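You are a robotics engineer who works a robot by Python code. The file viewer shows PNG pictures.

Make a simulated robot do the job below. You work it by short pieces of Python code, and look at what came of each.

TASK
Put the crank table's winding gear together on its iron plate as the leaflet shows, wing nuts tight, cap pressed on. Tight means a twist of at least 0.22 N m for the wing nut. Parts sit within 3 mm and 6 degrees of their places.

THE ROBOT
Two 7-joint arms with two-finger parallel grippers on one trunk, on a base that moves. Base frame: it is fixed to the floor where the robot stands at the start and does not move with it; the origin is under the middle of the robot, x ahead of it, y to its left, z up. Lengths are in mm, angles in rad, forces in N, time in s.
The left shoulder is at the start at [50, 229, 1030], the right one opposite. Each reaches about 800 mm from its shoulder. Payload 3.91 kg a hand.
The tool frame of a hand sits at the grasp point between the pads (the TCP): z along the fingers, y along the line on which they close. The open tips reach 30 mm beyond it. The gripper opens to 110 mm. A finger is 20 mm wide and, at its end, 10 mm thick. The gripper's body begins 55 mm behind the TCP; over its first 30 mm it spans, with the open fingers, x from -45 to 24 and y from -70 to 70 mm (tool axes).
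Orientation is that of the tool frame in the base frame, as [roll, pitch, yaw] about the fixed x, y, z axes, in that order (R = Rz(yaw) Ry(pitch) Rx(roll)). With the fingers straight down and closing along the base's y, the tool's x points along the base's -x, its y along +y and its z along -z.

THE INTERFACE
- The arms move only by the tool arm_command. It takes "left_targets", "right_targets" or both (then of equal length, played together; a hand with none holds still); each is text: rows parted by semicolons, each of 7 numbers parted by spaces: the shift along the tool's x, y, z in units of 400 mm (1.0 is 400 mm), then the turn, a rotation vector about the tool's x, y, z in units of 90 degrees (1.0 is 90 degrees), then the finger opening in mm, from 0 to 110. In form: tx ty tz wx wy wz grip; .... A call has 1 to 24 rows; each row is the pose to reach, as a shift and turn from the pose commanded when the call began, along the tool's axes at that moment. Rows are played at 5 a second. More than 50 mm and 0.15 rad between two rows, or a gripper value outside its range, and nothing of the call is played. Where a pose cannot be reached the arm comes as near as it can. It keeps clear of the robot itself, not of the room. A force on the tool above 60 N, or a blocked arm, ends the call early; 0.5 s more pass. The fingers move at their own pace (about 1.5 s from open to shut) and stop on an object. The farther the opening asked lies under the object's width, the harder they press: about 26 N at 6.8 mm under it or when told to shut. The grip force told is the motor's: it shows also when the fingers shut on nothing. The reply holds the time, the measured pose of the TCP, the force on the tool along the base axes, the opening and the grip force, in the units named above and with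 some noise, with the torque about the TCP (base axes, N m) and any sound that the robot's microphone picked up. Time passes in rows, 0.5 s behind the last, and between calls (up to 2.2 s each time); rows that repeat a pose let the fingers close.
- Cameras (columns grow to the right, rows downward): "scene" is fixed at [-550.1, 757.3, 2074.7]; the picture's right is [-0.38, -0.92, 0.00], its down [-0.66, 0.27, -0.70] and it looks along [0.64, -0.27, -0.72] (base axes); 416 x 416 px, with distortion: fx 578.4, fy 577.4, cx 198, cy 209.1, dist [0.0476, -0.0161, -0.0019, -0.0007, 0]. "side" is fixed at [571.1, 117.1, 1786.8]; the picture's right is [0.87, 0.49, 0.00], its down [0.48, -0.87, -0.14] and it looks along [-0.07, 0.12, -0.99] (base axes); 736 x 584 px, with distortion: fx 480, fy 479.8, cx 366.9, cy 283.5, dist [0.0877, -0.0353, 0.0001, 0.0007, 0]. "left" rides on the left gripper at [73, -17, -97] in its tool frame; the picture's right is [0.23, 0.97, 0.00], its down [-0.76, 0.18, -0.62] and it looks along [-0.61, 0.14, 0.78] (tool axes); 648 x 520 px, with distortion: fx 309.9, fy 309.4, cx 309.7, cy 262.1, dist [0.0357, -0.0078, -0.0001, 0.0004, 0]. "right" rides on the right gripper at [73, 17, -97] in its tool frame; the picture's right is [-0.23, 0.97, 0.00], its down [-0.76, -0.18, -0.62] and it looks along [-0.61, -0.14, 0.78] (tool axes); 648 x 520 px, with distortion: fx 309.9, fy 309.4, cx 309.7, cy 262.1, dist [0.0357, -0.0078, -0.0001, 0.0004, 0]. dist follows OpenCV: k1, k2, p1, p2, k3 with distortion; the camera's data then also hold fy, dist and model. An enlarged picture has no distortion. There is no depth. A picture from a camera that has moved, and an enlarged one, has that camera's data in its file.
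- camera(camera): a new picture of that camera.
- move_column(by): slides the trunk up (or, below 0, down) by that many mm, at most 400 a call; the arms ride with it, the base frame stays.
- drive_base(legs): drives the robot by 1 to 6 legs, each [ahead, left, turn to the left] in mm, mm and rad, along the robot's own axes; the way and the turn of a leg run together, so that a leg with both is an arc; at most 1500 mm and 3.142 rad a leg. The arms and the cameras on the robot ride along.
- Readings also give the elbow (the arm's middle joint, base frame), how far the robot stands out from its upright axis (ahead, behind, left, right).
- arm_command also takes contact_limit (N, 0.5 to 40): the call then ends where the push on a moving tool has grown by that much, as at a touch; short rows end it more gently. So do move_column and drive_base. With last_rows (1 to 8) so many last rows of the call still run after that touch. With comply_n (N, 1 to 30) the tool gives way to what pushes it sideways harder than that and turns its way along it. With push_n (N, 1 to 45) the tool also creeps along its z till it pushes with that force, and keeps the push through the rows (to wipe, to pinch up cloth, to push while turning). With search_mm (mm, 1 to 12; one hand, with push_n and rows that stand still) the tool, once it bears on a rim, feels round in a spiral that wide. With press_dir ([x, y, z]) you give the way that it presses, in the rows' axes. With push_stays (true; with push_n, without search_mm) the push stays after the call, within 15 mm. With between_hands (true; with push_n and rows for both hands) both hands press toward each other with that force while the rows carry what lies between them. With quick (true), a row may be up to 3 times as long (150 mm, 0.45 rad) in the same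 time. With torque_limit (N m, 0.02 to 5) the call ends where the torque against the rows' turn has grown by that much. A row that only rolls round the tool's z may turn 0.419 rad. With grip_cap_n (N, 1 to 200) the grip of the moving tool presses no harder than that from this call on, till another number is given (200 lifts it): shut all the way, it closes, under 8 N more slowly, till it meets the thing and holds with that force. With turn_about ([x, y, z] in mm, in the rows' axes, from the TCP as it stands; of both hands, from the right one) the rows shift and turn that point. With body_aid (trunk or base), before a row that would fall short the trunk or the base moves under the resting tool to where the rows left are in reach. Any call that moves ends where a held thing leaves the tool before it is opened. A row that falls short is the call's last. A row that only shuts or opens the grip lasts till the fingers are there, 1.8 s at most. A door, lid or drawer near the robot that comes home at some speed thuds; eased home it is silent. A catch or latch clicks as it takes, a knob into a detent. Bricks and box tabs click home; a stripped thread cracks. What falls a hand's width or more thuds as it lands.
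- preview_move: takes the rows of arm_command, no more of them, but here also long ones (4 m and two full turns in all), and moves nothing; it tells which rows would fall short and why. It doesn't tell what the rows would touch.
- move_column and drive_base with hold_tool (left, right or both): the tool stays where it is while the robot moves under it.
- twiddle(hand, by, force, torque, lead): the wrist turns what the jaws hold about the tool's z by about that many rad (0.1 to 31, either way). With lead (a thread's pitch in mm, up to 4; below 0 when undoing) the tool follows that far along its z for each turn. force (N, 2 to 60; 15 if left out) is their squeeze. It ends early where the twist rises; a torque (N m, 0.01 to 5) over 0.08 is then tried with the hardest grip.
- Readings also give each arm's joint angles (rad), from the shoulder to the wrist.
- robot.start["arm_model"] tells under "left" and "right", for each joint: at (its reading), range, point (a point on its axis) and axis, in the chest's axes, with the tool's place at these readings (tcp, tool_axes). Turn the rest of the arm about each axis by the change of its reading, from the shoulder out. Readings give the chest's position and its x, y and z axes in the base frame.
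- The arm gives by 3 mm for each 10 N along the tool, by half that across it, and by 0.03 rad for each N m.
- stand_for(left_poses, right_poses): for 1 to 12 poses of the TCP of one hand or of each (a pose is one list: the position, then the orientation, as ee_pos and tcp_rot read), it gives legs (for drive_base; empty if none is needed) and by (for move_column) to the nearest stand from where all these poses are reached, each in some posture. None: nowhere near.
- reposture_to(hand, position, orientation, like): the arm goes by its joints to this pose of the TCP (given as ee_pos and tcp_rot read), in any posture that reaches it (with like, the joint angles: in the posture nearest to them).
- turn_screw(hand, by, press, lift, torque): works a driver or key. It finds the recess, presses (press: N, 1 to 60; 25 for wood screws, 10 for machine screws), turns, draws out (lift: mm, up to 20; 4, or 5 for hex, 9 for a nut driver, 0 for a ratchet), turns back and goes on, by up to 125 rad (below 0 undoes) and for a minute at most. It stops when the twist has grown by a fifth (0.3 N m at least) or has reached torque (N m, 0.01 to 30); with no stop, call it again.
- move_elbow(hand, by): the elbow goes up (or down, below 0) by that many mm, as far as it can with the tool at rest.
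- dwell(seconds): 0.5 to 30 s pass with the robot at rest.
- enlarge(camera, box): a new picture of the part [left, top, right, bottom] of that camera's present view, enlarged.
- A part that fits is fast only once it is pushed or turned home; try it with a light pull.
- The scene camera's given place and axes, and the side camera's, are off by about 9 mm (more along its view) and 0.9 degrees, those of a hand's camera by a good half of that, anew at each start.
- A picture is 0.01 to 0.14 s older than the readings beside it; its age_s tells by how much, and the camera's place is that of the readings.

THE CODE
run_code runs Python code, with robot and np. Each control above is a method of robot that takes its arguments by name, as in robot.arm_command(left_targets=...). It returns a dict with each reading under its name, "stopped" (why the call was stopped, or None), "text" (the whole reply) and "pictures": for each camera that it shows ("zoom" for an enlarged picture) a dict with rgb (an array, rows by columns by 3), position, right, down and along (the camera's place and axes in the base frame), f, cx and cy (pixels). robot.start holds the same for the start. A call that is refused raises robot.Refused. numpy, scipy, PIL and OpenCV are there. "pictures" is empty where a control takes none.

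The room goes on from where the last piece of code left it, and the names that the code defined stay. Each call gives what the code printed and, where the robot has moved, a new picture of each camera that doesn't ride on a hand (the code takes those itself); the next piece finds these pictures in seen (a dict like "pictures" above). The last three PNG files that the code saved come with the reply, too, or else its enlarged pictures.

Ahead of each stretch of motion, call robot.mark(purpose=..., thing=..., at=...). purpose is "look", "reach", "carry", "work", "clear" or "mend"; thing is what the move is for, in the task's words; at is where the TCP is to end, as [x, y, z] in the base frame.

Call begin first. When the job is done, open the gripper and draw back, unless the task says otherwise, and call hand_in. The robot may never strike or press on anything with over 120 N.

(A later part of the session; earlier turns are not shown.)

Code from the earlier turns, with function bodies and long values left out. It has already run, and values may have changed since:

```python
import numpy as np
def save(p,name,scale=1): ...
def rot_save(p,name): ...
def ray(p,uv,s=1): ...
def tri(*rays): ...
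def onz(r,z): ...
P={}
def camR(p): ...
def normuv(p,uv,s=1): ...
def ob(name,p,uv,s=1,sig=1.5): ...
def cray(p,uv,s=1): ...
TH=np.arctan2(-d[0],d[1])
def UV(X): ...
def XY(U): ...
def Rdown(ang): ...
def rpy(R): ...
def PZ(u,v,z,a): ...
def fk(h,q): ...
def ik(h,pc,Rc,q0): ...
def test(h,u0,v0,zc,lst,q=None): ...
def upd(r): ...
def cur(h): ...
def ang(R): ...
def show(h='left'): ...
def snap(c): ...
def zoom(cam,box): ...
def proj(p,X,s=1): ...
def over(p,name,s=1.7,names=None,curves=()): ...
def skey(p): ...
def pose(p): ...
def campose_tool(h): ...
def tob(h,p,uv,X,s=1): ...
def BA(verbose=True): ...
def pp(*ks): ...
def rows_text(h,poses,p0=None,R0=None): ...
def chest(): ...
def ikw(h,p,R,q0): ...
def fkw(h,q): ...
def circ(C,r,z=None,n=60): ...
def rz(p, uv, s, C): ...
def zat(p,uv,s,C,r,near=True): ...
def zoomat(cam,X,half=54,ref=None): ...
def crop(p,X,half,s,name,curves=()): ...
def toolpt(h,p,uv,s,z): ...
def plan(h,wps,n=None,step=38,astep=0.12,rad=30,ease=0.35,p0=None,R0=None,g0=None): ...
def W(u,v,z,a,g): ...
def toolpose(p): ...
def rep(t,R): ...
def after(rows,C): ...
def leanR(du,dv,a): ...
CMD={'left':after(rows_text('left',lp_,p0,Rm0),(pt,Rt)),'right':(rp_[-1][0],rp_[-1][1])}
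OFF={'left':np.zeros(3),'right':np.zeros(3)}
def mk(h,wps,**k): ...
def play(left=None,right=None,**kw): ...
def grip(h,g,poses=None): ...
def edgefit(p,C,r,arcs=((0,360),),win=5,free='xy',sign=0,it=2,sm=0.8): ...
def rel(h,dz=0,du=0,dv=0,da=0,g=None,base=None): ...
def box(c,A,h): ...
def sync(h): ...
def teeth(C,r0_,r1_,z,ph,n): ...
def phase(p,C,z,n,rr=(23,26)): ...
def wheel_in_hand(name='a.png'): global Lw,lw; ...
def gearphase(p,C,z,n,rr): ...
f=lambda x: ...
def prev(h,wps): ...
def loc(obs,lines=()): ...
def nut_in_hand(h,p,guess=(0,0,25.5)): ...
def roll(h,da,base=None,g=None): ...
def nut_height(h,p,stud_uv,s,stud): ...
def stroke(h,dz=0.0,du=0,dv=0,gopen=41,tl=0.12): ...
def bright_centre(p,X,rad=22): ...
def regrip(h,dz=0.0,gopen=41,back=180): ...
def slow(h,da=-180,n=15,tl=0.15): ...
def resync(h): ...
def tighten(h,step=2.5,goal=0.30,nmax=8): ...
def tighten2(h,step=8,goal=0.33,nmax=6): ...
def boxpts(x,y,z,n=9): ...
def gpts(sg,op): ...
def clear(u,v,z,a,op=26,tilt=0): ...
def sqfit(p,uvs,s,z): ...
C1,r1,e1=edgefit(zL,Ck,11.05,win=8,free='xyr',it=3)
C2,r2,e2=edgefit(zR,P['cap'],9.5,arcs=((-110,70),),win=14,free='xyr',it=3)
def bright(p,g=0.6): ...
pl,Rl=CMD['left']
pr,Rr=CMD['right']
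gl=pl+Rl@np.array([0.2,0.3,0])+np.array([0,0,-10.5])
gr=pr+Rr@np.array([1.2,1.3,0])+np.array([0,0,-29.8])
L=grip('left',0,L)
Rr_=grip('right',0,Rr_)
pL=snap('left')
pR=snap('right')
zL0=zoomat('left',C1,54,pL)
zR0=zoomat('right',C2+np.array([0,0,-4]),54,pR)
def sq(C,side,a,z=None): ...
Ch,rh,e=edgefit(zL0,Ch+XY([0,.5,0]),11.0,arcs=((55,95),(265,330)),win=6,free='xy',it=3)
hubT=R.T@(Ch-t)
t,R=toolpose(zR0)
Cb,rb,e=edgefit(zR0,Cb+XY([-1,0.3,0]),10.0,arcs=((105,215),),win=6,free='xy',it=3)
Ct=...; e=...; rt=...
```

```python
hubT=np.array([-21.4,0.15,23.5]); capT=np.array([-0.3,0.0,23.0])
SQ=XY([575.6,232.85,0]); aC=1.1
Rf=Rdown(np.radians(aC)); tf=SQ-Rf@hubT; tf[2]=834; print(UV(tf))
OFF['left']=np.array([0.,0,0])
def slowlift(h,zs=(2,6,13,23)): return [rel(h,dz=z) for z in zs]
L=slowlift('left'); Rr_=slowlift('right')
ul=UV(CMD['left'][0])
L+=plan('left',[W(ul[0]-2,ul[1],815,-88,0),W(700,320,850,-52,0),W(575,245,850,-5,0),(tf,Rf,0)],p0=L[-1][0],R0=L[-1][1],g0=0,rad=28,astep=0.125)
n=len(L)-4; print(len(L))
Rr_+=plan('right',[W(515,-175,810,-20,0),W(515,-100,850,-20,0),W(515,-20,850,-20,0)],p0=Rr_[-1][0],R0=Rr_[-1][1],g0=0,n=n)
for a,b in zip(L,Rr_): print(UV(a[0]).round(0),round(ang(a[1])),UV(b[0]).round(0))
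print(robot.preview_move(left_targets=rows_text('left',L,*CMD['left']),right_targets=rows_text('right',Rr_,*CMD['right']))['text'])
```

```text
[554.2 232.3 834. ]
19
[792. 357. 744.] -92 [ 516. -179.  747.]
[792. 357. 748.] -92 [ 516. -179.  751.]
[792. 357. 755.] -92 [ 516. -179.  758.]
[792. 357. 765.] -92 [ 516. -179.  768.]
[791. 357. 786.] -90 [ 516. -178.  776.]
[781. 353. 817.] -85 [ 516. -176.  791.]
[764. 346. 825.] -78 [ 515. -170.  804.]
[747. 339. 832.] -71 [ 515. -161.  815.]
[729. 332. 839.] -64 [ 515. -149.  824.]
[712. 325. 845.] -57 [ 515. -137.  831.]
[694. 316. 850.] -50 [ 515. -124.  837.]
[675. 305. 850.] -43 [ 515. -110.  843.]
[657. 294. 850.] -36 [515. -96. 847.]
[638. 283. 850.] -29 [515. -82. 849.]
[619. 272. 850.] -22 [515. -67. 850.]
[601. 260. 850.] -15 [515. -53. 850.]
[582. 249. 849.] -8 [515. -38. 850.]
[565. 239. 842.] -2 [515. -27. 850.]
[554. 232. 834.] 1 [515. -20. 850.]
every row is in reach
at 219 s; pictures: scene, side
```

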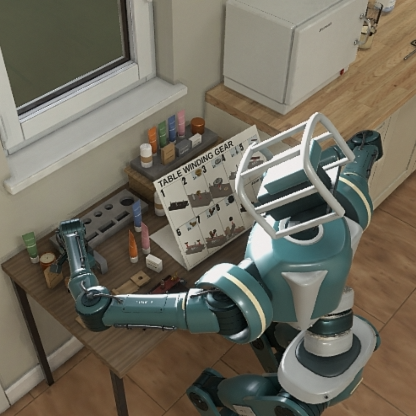

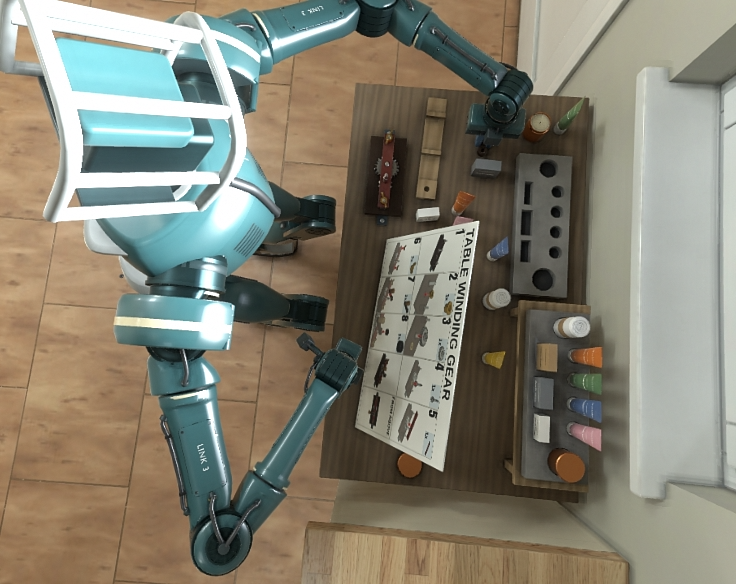

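```python
robot.mark(purpose='carry',thing='crank to the pinion square (cap brought near in the right hand)',at=tf.round(1).tolist())
r=play(left=L,right=Rr_)
pL=snap('left'); pR=snap('right')
print(over(bright(pL,.8),'a.png',1.7,names=['studA_top','studB_top','axle_top','pin','screwA','screwB','platecornerA1','platecornerA2','platecornerB1','platecornerB2','standhole']))
over(bright(pR,.8),'b.png',1.3,names=[])
```

```text
left t 223.3 uvz [554.2, 231.26, 834.6] a 1.05 lean(deg u,v) [0.12, -0.03] open 13.2 grip 26.0 F [0.1, 0.2, -0.7] M [0.001, -0.022, 0.04] q [1.299, 0.778, -1.326, 2.269, 1.454, -1.731, 1.47] stop None
right t 223.3 uvz [513.87, -19.62, 849.5] a -19.98 lean(deg u,v) [0.02, -0.11] open 18.8 grip 26.0 F [-1.0, -0.3, 0.2] M [-0.022, -0.001, 0.02] q [1.504, 0.689, -1.496, 2.368, -1.583, 1.632, -1.11] stop None
["left joints allow a turn about the tool's z of: [4.363, -1.571]", "right joints allow a turn about the tool's z of: [4.014, -1.745]"]
{'studA_top': (762, 415), 'studB_top': (375, 332), 'axle_top': (613, 369), 'pin': (513, 407), 'screwA': (784, 362), 'screwB': (320, 253), 'platecornerA1': (819, 276), 'platecornerA2': (721, 434), 'platecornerB1': (354, 151), 'platecornerB2': (346, 357), 'standhole': (474, 472)}
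at 223 s; pictures: scene, side, a.png, b.png
```

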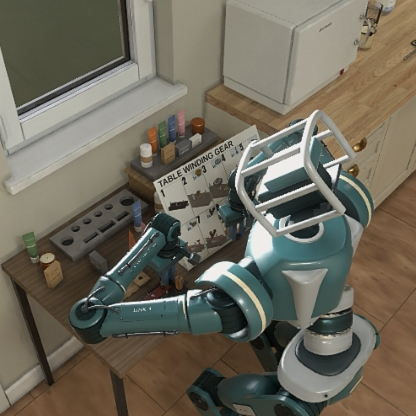

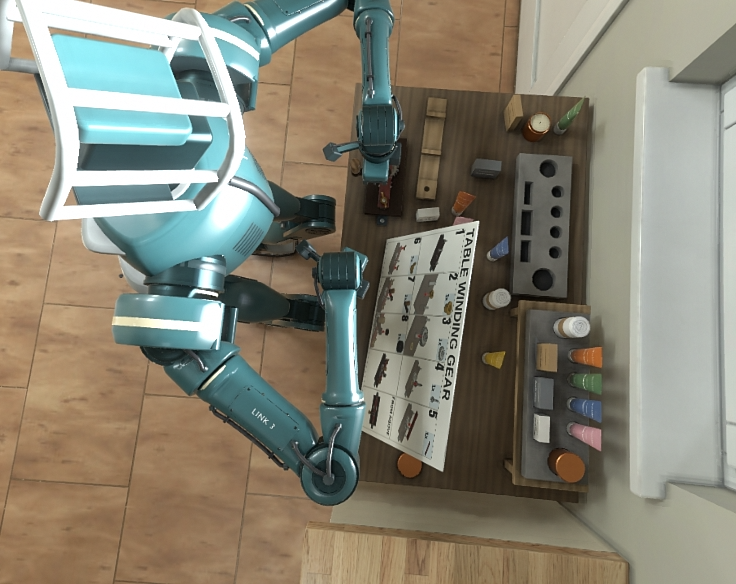

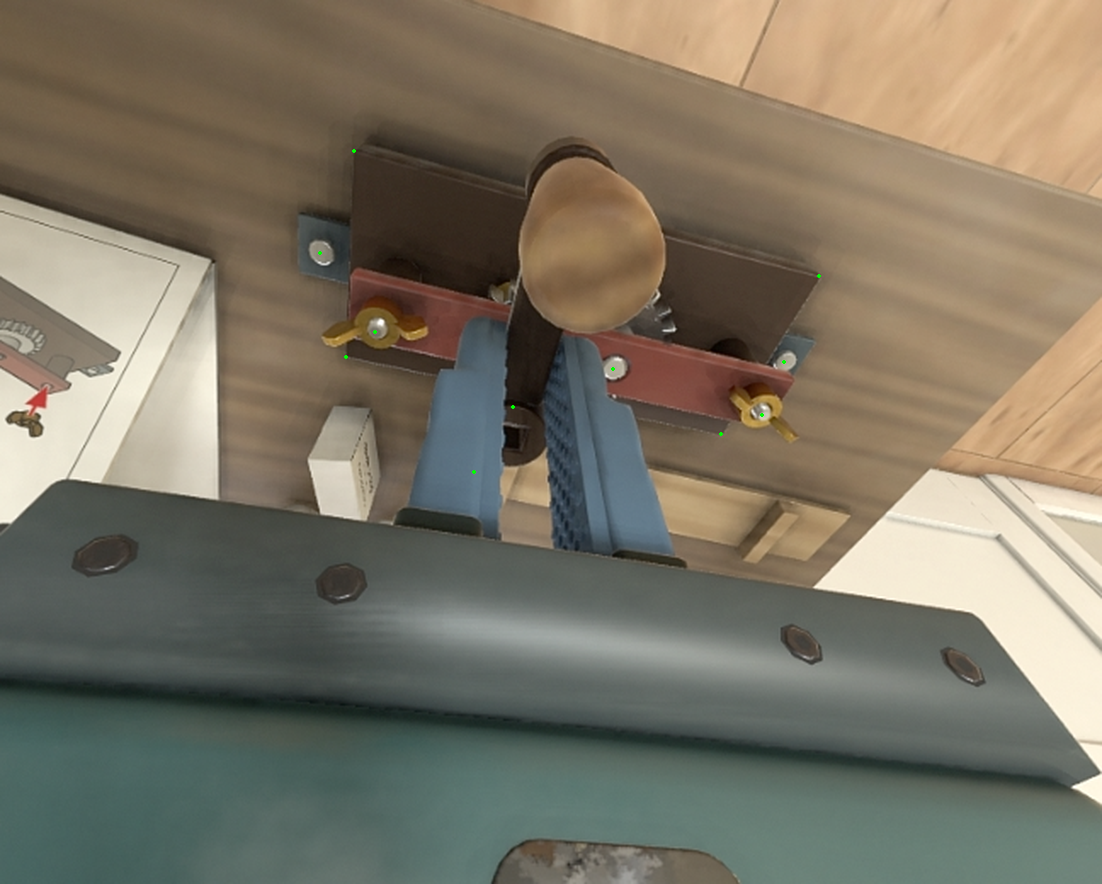

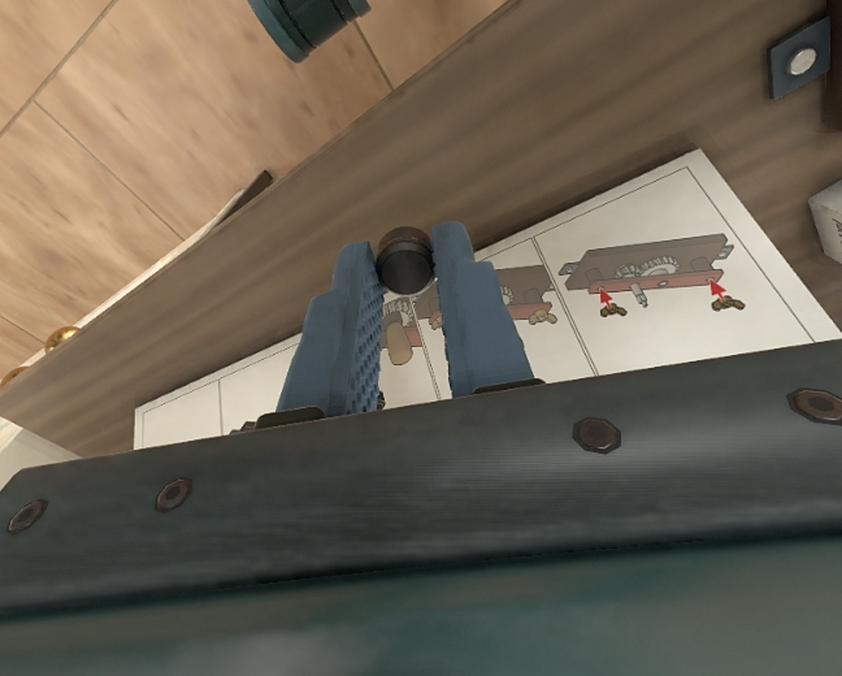

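```python
zA=zoomat('left',P['studA_top'],54,pL); zB=zoomat('left',P['studB_top'],54,pL); zX=zoomat('left',P['axle_top'],54,pL)
zH=zoom('left',[298-54,257-43,298+54,257+43])
from PIL import Image
over(bright(zA,.7),'t1.png',1,names=['studA_top','screwA','platecornerA2'])
over(bright(zB,.7),'t2.png',1,names=['studB_top','screwB','platecornerB2'])
over(bright(zX,.7),'t3.png',1,names=['axle_top'])
t,R=toolpose(zH); Ch=t+R@hubT
over(bright(zH,.55),'t4.png',1,names=[],curves=[circ(Ch,11.0,Ch[2]),sq(Ch,9.6,ang(R)+90,Ch[2]+.1),sq(Ch,7.6,ang(R)+90,Ch[2]-.9)])
def mosaic(names,out,cols=2):
    ims=[Image.open(n) for n in names]; w,h=ims[0].size; rows=(len(ims)+cols-1)//cols
    M=Image.new('RGB',(w*cols,h*rows))
    for i,im in enumerate(ims): M.paste(im,((i%cols)*w,(i//cols)*h))
    M.save(out); print(w,h)
mosaic(['t1.png','t2.png','t3.png','t4.png'],'a.png')
import os
for n in ['t1.png','t2.png','t3.png','t4.png']: os.remove(n)
```

```text
648 520
at 223 s; pictures: a.png
```

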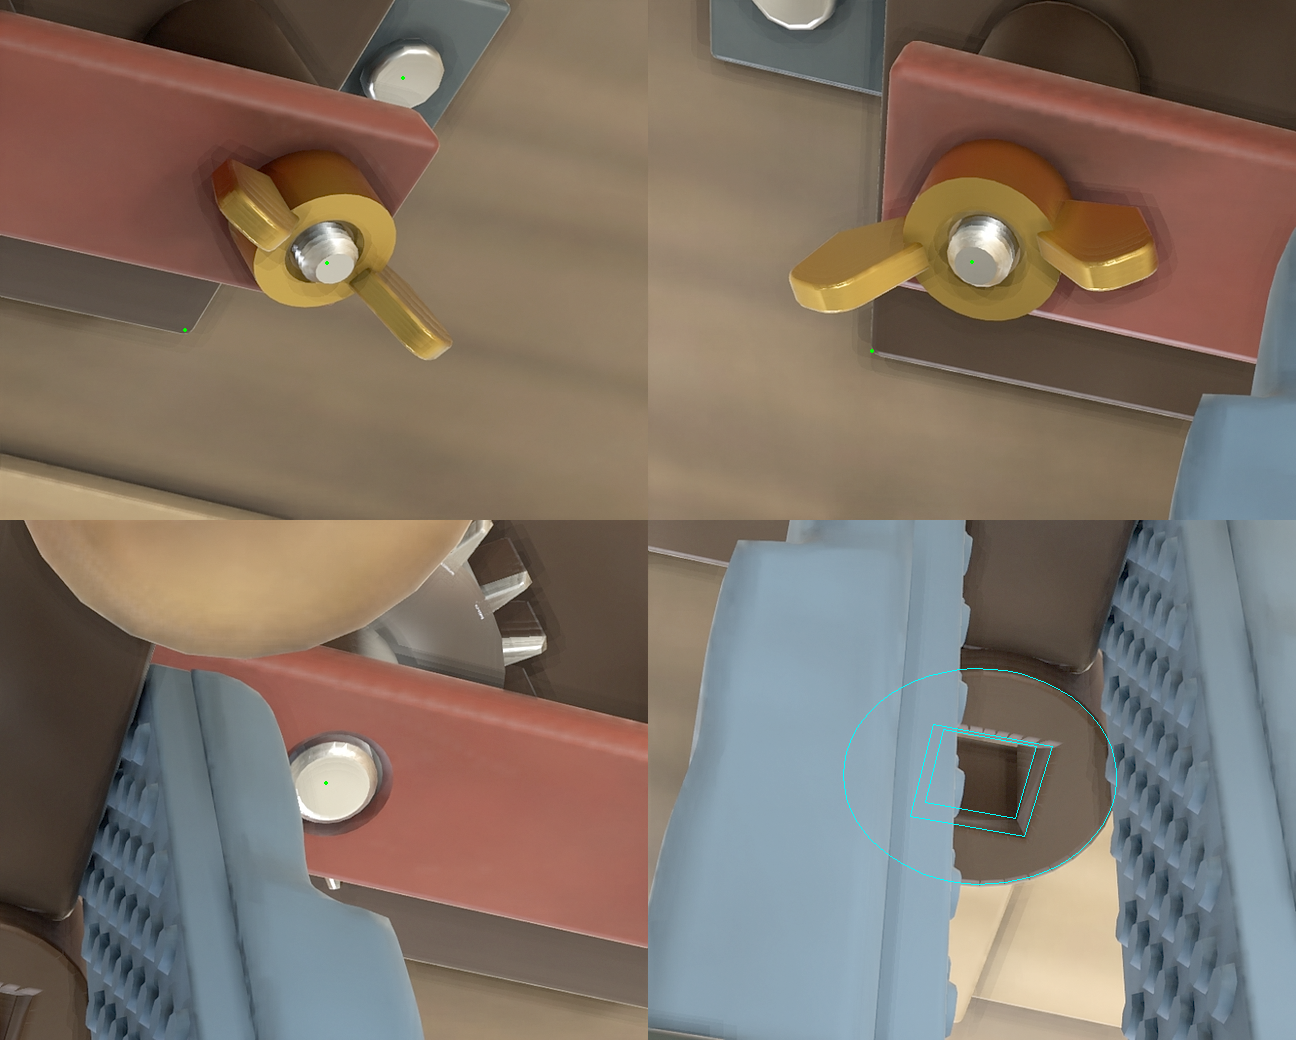

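```python
print(skey(zA),skey(zB),skey(zX),skey(pL))
t,R=loc([('studA_top',zA,np.array([335,268]),1),('studB_top',zB,np.array([331,265]),1),('axle_top',zX,np.array([331,266]),1),('platecornerA2',zA,np.array([190,333]),1),('platecornerB2',zB,np.array([225,352]),1),('platecornerA1',pL,np.array([820,276]),1.7),('platecornerB1',pL,np.array([355,151]),1.7)])
print(rep(t,R)); hb=t+R@(hubT+[0,0,10.4]); print('hub bottom',UV(hb).round(2),'cmd',rep(*CMD['left']))
# the leaflet's last panels once more, from the right hand's camera and the side camera
zz=zoom('side',[362,290,462,400]); Image.fromarray(zz['rgb']).rotate(90,expand=True).save('a.png')
```

```text
('left', np.float64(349.5), np.float64(392.8), np.float64(931.1)) ('left', np.float64(349.5), np.float64(392.8), np.float64(931.1)) ('left', np.float64(349.5), np.float64(392.8), np.float64(931.1)) ('left', np.float64(349.5), np.float64(392.8), np.float64(931.1))
loc [-0.59, -0.39, 0.42] res [-0.3 -0.8 -1.1 -0.3  0.4  0.1 -0.2  0.1  1.1  0.6  0.5  0.4 -0.   0.4]
([554.02, 230.91, 833.63], np.float64(0.9), [0.1, -0.07])
hub bottom [575.5 231.4 799.8] cmd ([554.21, 232.29, 834.0], np.float64(1.1), [0.0, 0.0])
at 223 s; pictures: a.png
```

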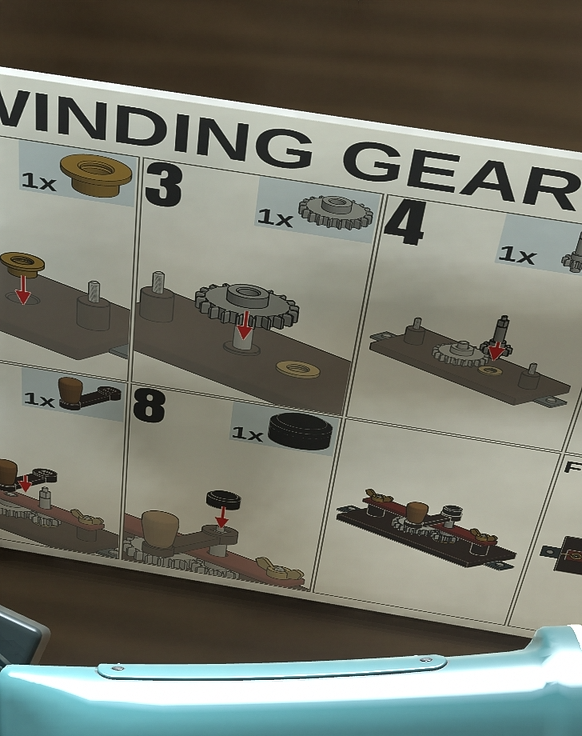

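```python
zz=zoom('side',[335,370,445,460]); Image.fromarray(zz['rgb']).rotate(90,expand=True).save('a.png')
```

```text
at 223 s; pictures: a.png
```

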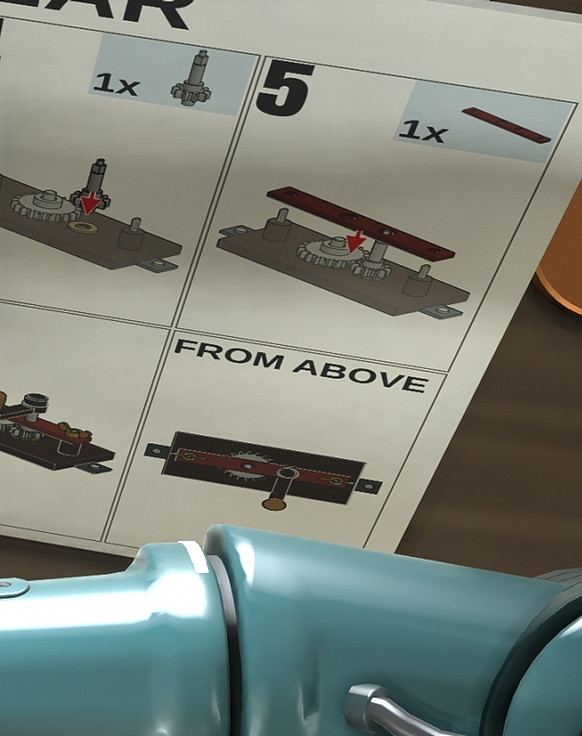

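```python
du,dv=575.6-UV(hb)[0],232.85-UV(hb)[1]
L=[rel('left',dz=z,du=du,dv=dv) for z in (-2,-6,-10,-13,-16,-19,-22,-24.5,-26.5,-28)]
robot.mark(purpose='carry',thing='crank onto the pinion square',at=(t+XY([du,dv,-25.1])).round(1).tolist())
c0=CMD['left']
r=play(left=L,contact_limit=3.5)
pL=snap('left')
print(over(bright(pL,.8),'a.png',1.7,names=['studA_top','studB_top','axle_top','pin','screwA','screwB','platecornerA1','platecornerA2','platecornerB1','platecornerB2']))
zH=zoom('left',[298-54,257-43,298+54,257+43]); t,R=toolpose(zH); Ch=t+R@hubT; print(rep(t,R))
over(bright(zH,.55),'b.png',1.5,names=['pin'],curves=[circ(Ch,11.0,Ch[2]),sq(Ch,9.6,ang(R)+90,Ch[2]+.1)])
```

```text
left t 225.0 uvz [555.41, 234.88, 820.5] a 1.05 lean(deg u,v) [0.06, -0.09] open 13.2 grip 26.3 F [0.0, 0.0, -0.7] M [0.001, -0.022, 0.01] q [1.269, 0.791, -1.346, 2.265, 1.412, -1.709, 1.45] stop stopped in row 6 (left hand): the force on the tool changed by as much as was asked; the commanded pose now lies on the row's line, as far along as the tool got
["left joints allow a turn about the tool's z of: [4.363, -1.571]", "stopped in row 6 (left hand): the force on the tool changed by as much as was asked; the commanded pose now lies on the row's line, as far along as the tool got"]
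{'studA_top': (772, 431), 'studB_top': (356, 343), 'axle_top': (612, 381), 'pin': (504, 425), 'screwA': (793, 372), 'screwB': (302, 258), 'platecornerA1': (831, 282), 'platecornerA2': (726, 447), 'platecornerB1': (335, 150), 'platecornerB2': (331, 367)}
([556.2, 234.58, 820.68], np.float64(0.87), [0.03, -0.18])
at 225 s; pictures: scene, side, a.png, b.png
```

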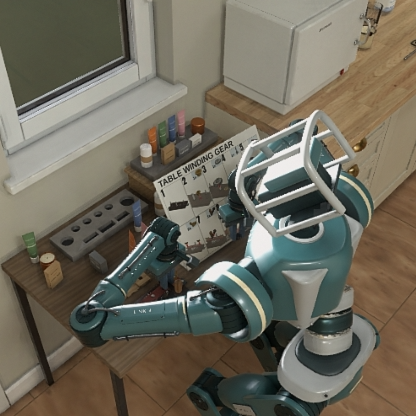

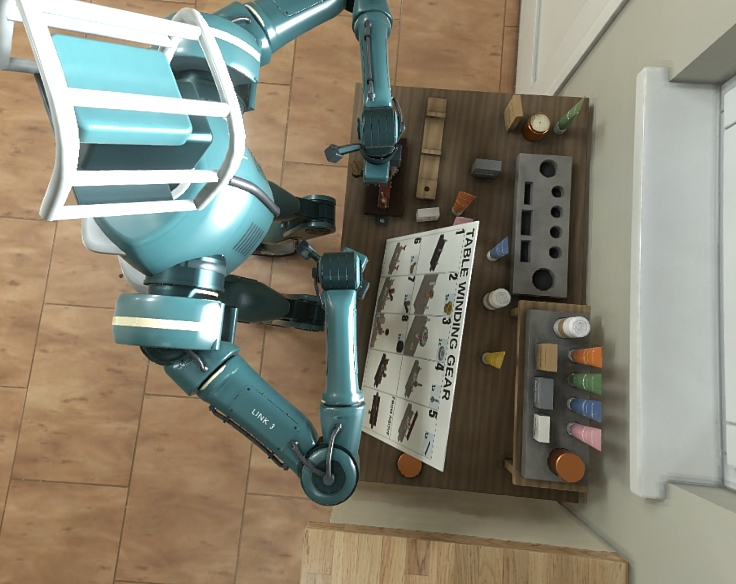

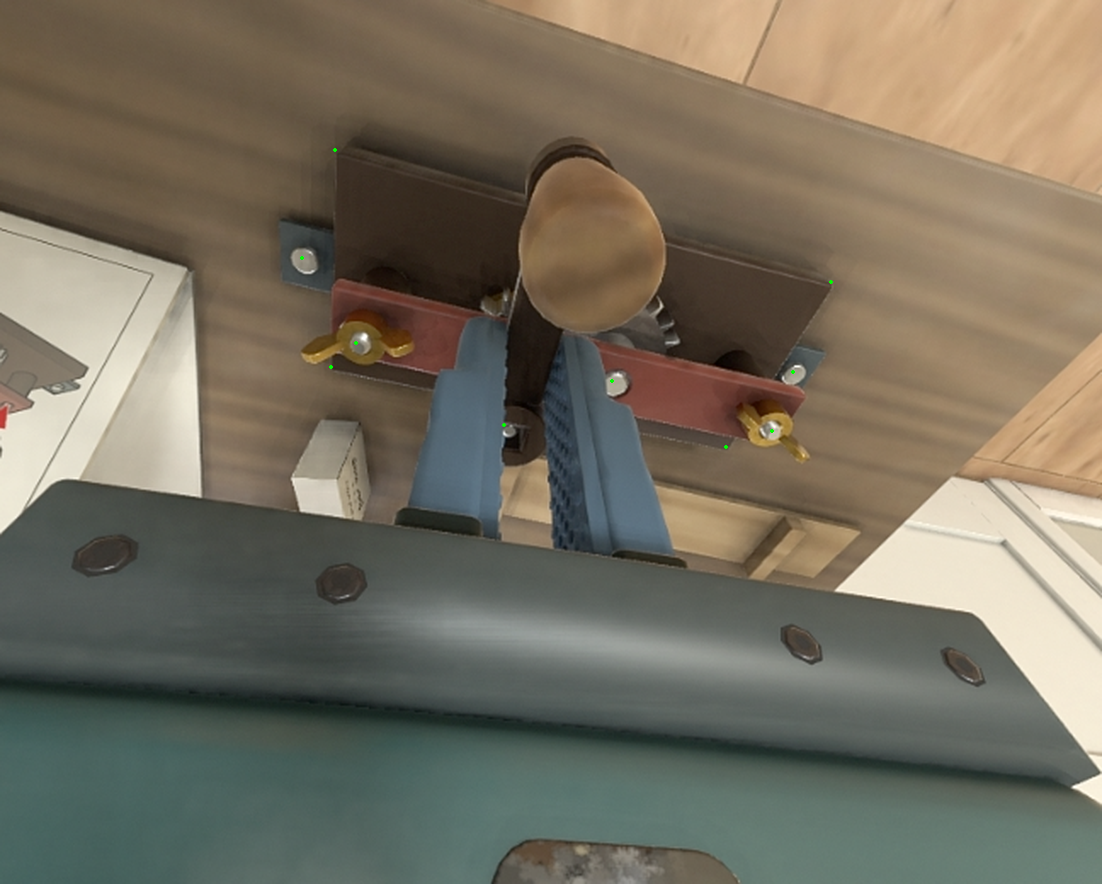

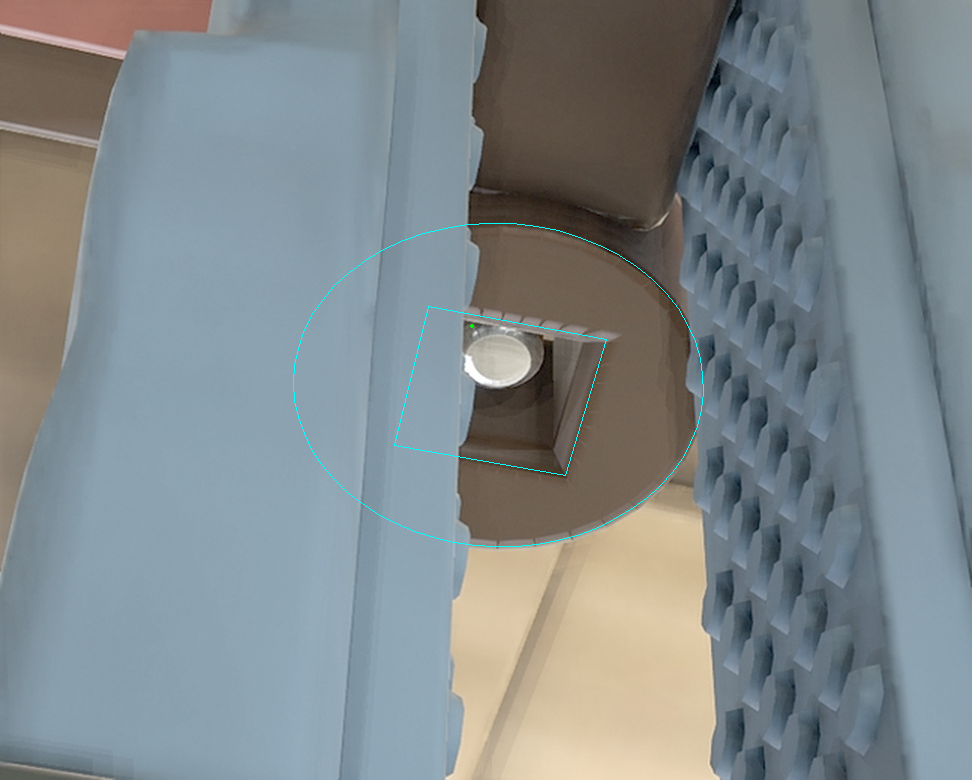

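```python
zA=zoomat('left',P['studA_top'],54,pL); zB=zoomat('left',P['studB_top'],54,pL); zX=zoomat('left',P['axle_top'],54,pL)
over(bright(zA,.7),'t1.png',1,names=['studA_top','screwA','platecornerA2'])
over(bright(zB,.7),'t2.png',1,names=['studB_top','screwB','platecornerB2'])
over(bright(zX,.7),'t3.png',1,names=['axle_top'])
zP=zoomat('left',XY([575.6,232.8,740]),54,pL); over(bright(zP,.7),'t4.png',1,names=[])
mosaic(['t1.png','t2.png','t3.png','t4.png'],'a.png')
for n in ['t1.png','t2.png','t3.png','t4.png']: os.remove(n)
print(r['text'])
print('pin in tool',toolpt('left',zH,(498,359),1.5,26.0).round(2),toolpt('left',zH,(498,359),1.5,25.0).round(2))
```

```text
648 520
clock: 225.0
left_ee_pos: [408.6, 443.5, 820.5]
left_tcp_rot: [-3.14, 0.001, -2.697]
left_force: [0.0, 0.0, -0.7]
left_moment: [0.01, -0.02, 0.01]
left_opening: 13.2
left_grasp_force: 26.3
left_joint angles: [1.269, 0.791, -1.346, 2.265, 1.412, -1.709, 1.45]
left_elbow: [233.1, 685.9, 972.0]
right_ee_pos: [476.0, 194.5, 849.6]
right_tcp_rot: [3.141, 0.001, -3.064]
right_force: [-0.3, 0.5, -0.1]
right_moment: [0.01, -0.01, -0.01]
right_opening: 18.8
right_grasp_force: 25.5
right_joint angles: [1.504, 0.689, -1.496, 2.37, -1.583, 1.632, -1.112]
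right_elbow: [612.2, -73.0, 1020.3]
left joints allow a turn about the tool's z of: [4.363, -1.571]
trunk travel left (down, up): [-256.0, 247.0]
robot x, y, heading: [167.2, 174.6, 0.427]
stands out: [377.0, 295.0, 500.0, 471.0]
chest position: [167.7, 175.3, 1036.6]
chest axes: [[0.9086, 0.4178, -0.0001], [-0.4178, 0.9086, 0.0], [0.0001, 0.0001, 1.0]]
stopped in row 6 (left hand): the force on the tool changed by as much as was asked; the commanded pose now lies on the row's line, as far along as the tool got
pin in tool [-21.1   0.   26. ] [-20.3  -0.1  25. ]
at 225 s; pictures: a.png
```

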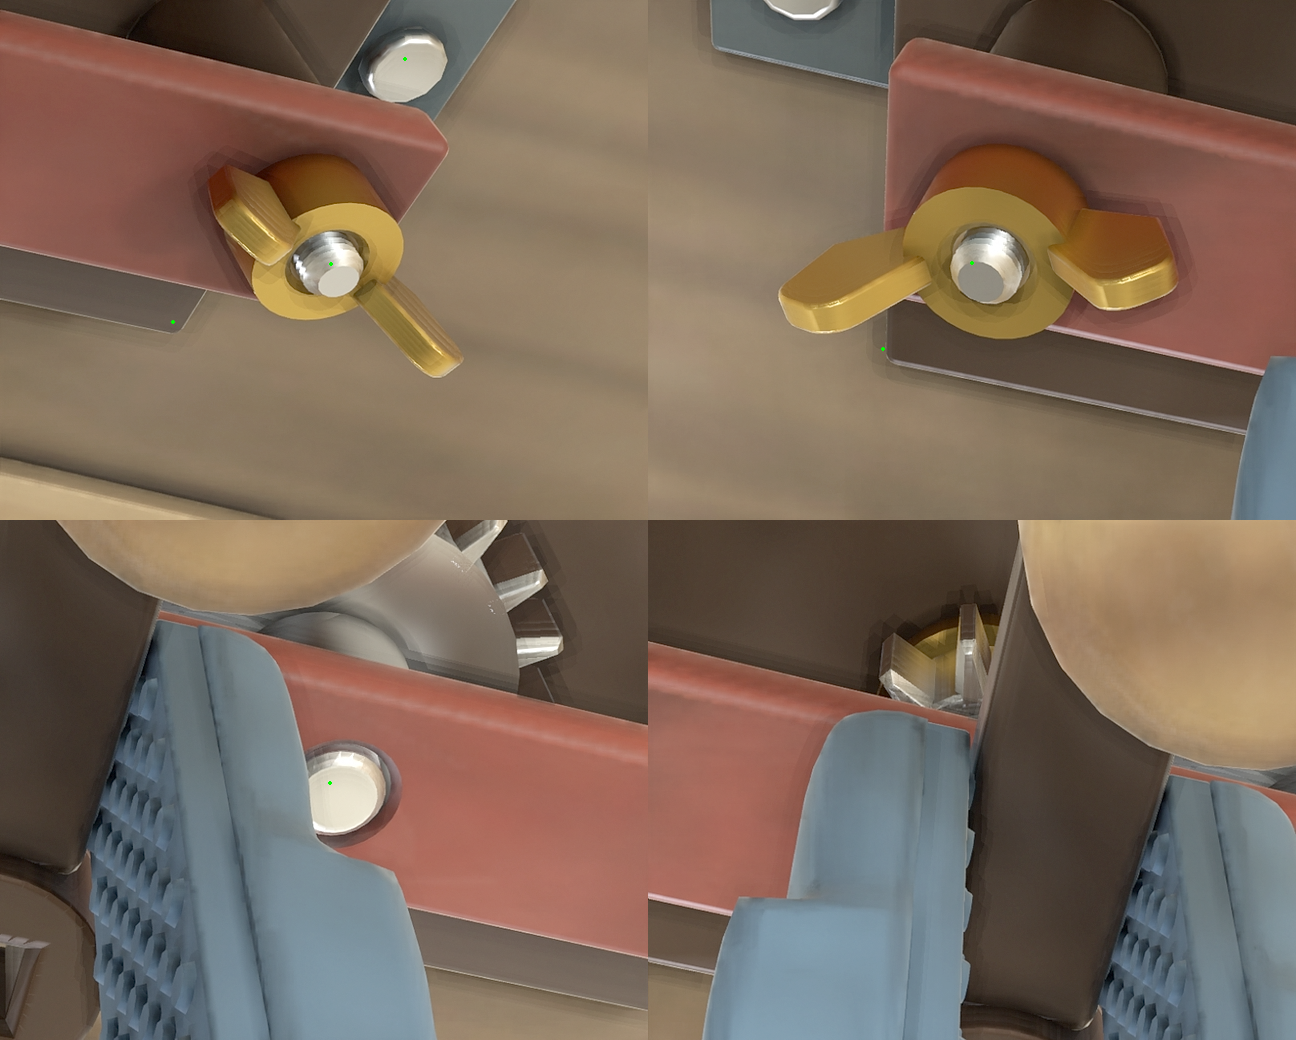

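```python
t,R=loc([('studA_top',zA,np.array([335,280]),1),('studB_top',zB,np.array([333,281]),1),('axle_top',zX,np.array([336,277]),1),('platecornerA2',zA,np.array([177,334]),1),('platecornerB2',zB,np.array([238,361]),1),('platecornerA1',pL,np.array([831.5,285]),1.7),('platecornerB1',pL,np.array([336.5,152]),1.7)])
print(rep(t,R)); hb=t+R@(hubT+[0,0,10.4]); print('hub bottom',UV(hb).round(2))
print('pin pred in tool',(R.T@(P['pin']-t)).round(2), 'seen',toolpt('left',zH,(498,359),1.5,(R.T@(P['pin']-t))[2]).round(2))
zH2=zoom('left',[300-27,256-22,300+27,256+22])
Ch=t+R@hubT
over(bright(zH2,.5),'b.png',1.5,names=['pin'],curves=[circ(Ch,11.0,Ch[2]),sq(Ch,9.6,ang(R)+90,Ch[2]+.1),sq(Ch,7.6,ang(R)+90,Ch[2]-.9),circ(P['pin'],1.75,794.4)])
```

```text
loc [-0.6, -1.39, -0.1] res [ 0.4 -0.5 -1.1 -0.5 -0.3  0.2 -0.  -0.4  1.1  0.   0.6  0.8 -0.   1.3]
([555.2, 233.74, 819.88], np.float64(0.89), [0.02, -0.17])
hub bottom [576.6 234.1 786. ]
pin pred in tool [-20.4  -1.   25.5] seen [-20.7  -0.1  25.5]
at 225 s; pictures: b.png
```

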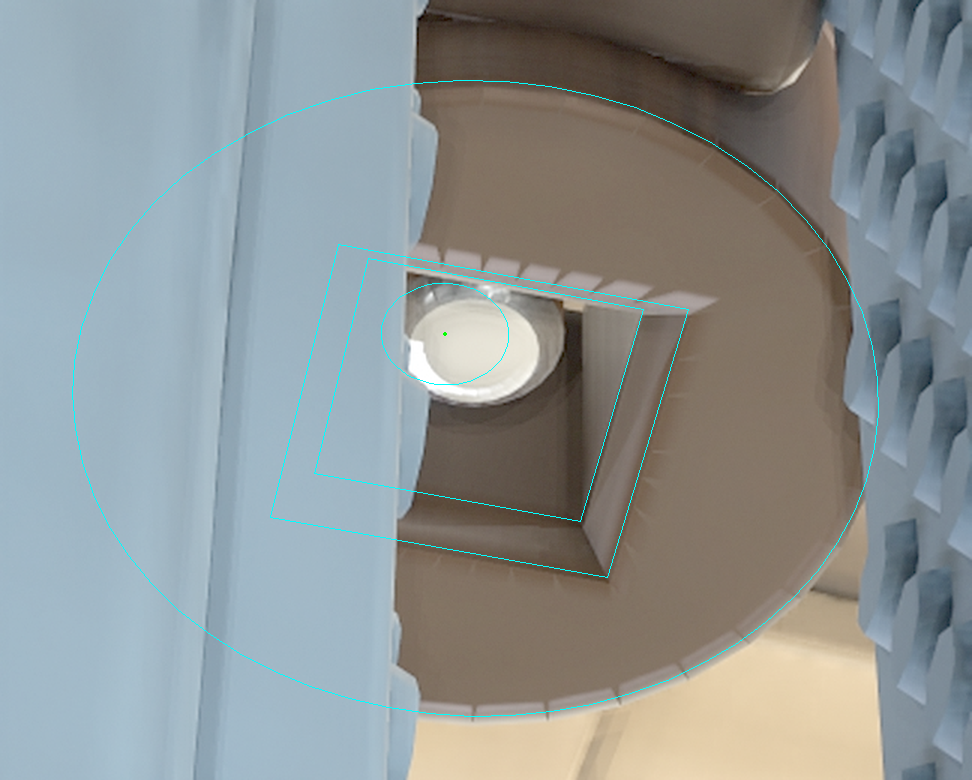

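```python
p=CMD['left'][0].copy(); p[2]=820.3; CMD['left']=(p,CMD['left'][1])
L=[rel('left',dz=z,du=-0.85,dv=-0.75) for z in (0.0,-0.7,-2,-4,-6.5,-9,-11,-12.5,-14)]
r=play(left=L,contact_limit=4.5)
pL=snap('left')
print(over(bright(pL,.8),'a.png',1.7,names=['studA_top','studB_top','axle_top','pin','screwA','screwB','platecornerA1','platecornerA2','platecornerB1','platecornerB2']))
zH=zoom('left',[298-54,257-43,298+54,257+43]); t,R=toolpose(zH); Ch=t+R@hubT; print(rep(t,R))
over(bright(zH,.55),'b.png',1.5,names=['pin'],curves=[circ(Ch,11.0,Ch[2]),sq(Ch,9.6,ang(R)+90,Ch[2]+.1)])
```

```text
left t 227.5 uvz [554.51, 233.64, 810.6] a 1.05 lean(deg u,v) [0.12, -0.09] open 13.2 grip 25.8 F [-0.8, 1.0, 0.1] M [0.02, -0.053, 0.0] q [1.248, 0.787, -1.361, 2.262, 1.381, -1.695, 1.45] stop stopped in row 9 (left hand): the force on the tool changed by as much as was asked; the commanded pose now lies on the row's line, as far along as the tool got
["left joints allow a turn about the tool's z of: [4.363, -1.571]", "stopped in row 9 (left hand): the force on the tool changed by as much as was asked; the commanded pose now lies on the row's line, as far along as the tool got"]
{'studA_top': (788, 457), 'studB_top': (354, 368), 'axle_top': (621, 405), 'pin': (510, 457), 'screwA': (807, 391), 'screwB': (299, 275), 'platecornerA1': (849, 301), 'platecornerA2': (737, 467), 'platecornerB1': (332, 165), 'platecornerB2': (329, 386)}
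([554.49, 232.28, 809.09], np.float64(0.91), [0.12, -0.18])
at 227 s; pictures: scene, side, a.png, b.png
```

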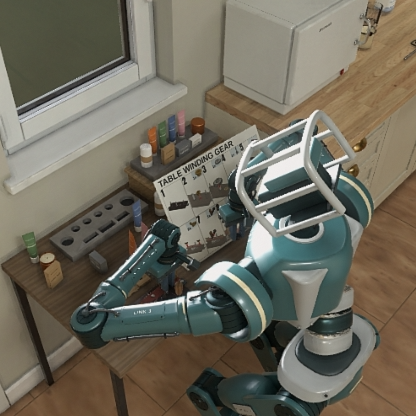

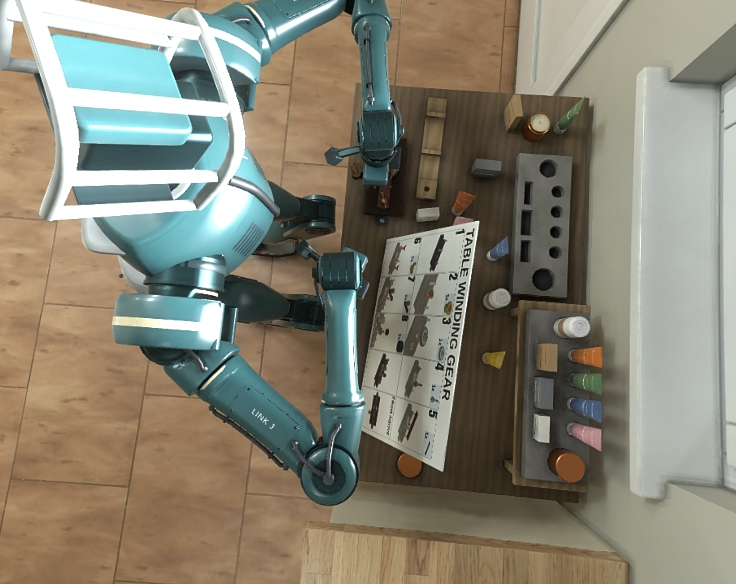

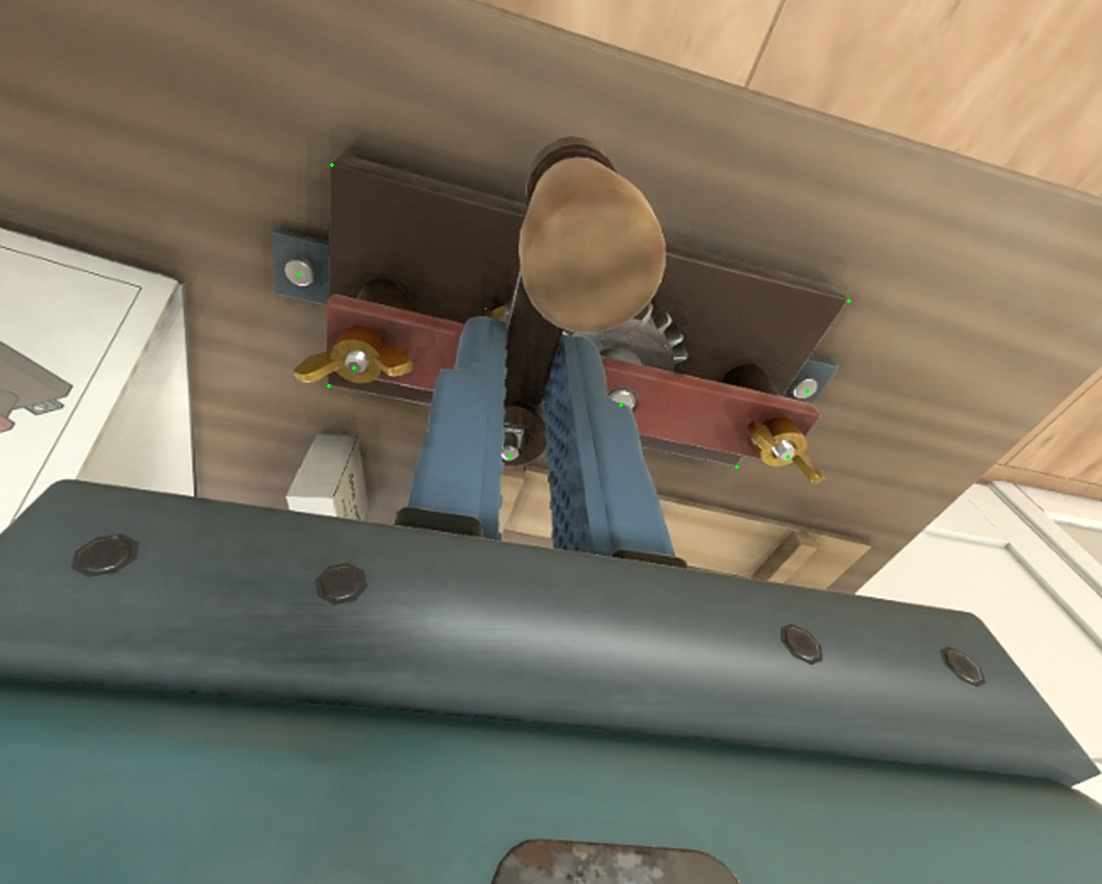

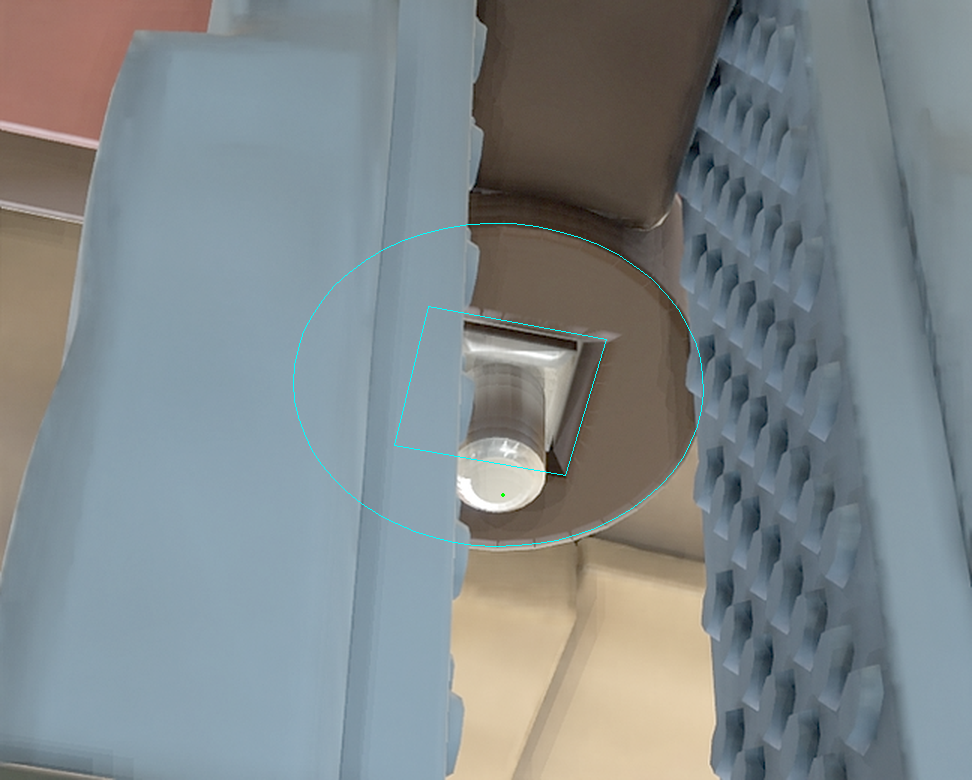

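```python
for z in (14,14.5,15,15.5,16): print(toolpt('left',zH,(498,483),1.5,z).round(2))
zA=zoomat('left',P['studA_top'],54,pL); zB=zoomat('left',P['studB_top'],54,pL); zX=zoomat('left',P['axle_top'],54,pL)
over(bright(zA,.7),'t1.png',1,names=['studA_top','screwA','platecornerA2'])
over(bright(zB,.7),'t2.png',1,names=['studB_top','screwB','platecornerB2'])
over(bright(zX,.7),'t3.png',1,names=['axle_top'])
zH2=zoom('left',[300-27,259-22,300+27,259+22]); over(bright(zH2,.7),'t4.png',1,names=[])
mosaic(['t1.png','t2.png','t3.png','t4.png'],'a.png')
for n in ['t1.png','t2.png','t3.png','t4.png']: os.remove(n)
```

```text
[-19.8  -0.1  14. ]
[-20.2  -0.   14.5]
[-20.7   0.1  15. ]
[-21.1   0.1  15.5]
[-21.5   0.2  16. ]
648 520
at 227 s; pictures: a.png
```

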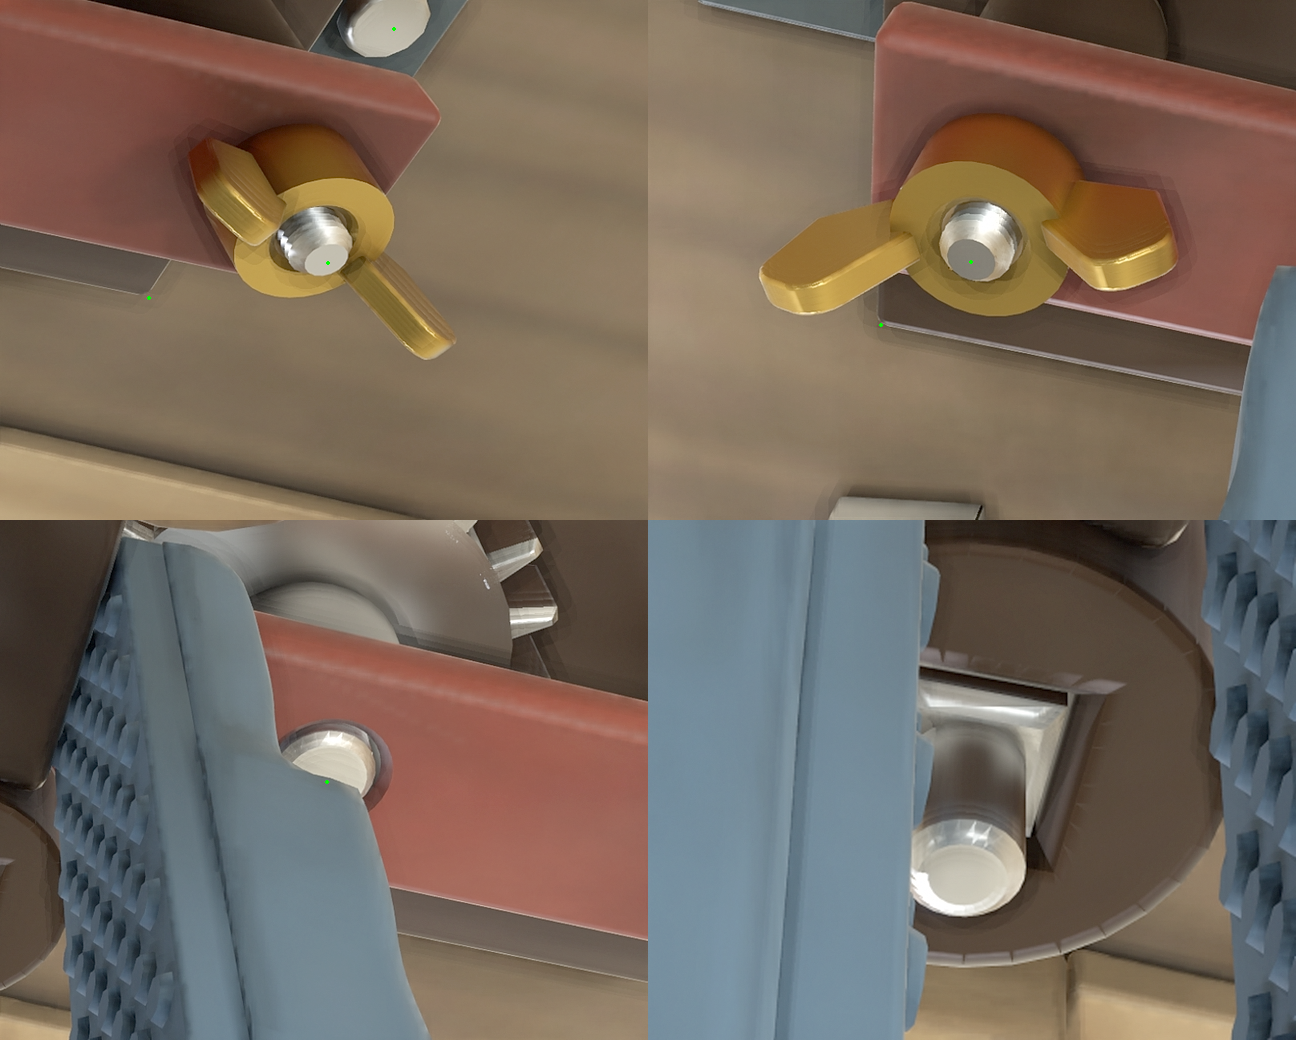

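```python
t,R=loc([('studA_top',zA,np.array([326,260]),1),('studB_top',zB,np.array([323,260]),1),('platecornerA2',zA,np.array([149,295]),1),('platecornerB2',zB,np.array([233,324]),1),('platecornerA1',pL,np.array([848,298]),1.7),('platecornerB1',pL,np.array([332,163]),1.7)])
print(rep(t,R),'hub top',UV(t+R@hubT).round(2),'pin',UV(zat(cray(zH,(498,483),1.5),794.4) if False else onz(cray(zH,(498,483),1.5),794.4)).round(2))
p=CMD['left'][0].copy(); p[2]=810.2; CMD['left']=(p,CMD['left'][1])
Rc=Rdown(np.radians(-20)); PIN=XY([575.6,233.0,794.4]); tc=PIN-Rc@np.array([-0.3,0,35.1])+[0,0,5.5]; print(UV(tc))
L0=grip('left',27)
ul=UV(CMD['left'][0])
L=[rel('left',dz=6,g=27),rel('left',dz=20,g=27)]
L+=plan('left',[W(ul[0],ul[1]+8,858,1,27),W(548,320,880,1,36),W(535,445,890,1,45)],p0=L[-1][0],R0=L[-1][1],g0=27,n=9,rad=25)
Rr_=[rel('right')]*1
Rr_+=plan('right',[W(535,60,855,-20,0),W(573,200,852,-20,0),(tc,Rc,0)],p0=CMD['right'][0],R0=CMD['right'][1],g0=0,n=12,rad=22)
L=L0+L+[L[-1]]; L=L[:len(Rr_)] if len(L)>len(Rr_) else L
print(len(L),len(Rr_))
for a,b in zip(L,Rr_): print(UV(a[0]).round(0),round(a[2]),UV(b[0]).round(0),round(UV(a[0]-b[0])[1]))
print(robot.preview_move(left_targets=rows_text('left',L,*CMD['left']),right_targets=rows_text('right',Rr_,*CMD['right']))['text'])
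```

```text
loc [0.05, 0.23, -0.15] res [ 0.4 -0.2 -0.2 -0.4 -0.4  0.4  0.1 -0.2  0.3  1.1 -0.1  0.6]
([554.58, 232.36, 809.36], np.float64(0.9), [0.13, -0.16]) hub top [576.  232.8 785.9] pin [575.3 232.7 794.4]
[575.3 233.1 835. ]
13 13
[553. 233. 810.] 27 [515. -20. 850.] 253
[553. 233. 816.] 27 [518.  -7. 851.] 240
[553. 233. 830.] 27 [524.  17. 852.] 216
[553. 239. 845.] 27 [530.  40. 854.] 199
[552. 262. 864.] 29 [536.  64. 855.] 198
[550. 290. 872.] 33 [543.  88. 854.] 203
[548. 319. 879.] 36 [549. 111. 854.] 208
[545. 349. 882.] 38 [555. 135. 853.] 214
[542. 378. 885.] 40 [562. 158. 853.] 220
[539. 408. 887.] 42 [568. 182. 852.] 226
[536. 432. 889.] 44 [573. 206. 848.] 226
[535. 445. 890.] 45 [575. 223. 840.] 222
[535. 445. 890.] 45 [575. 233. 835.] 212
every row is in reach
at 227 s; pictures: scene, side
```

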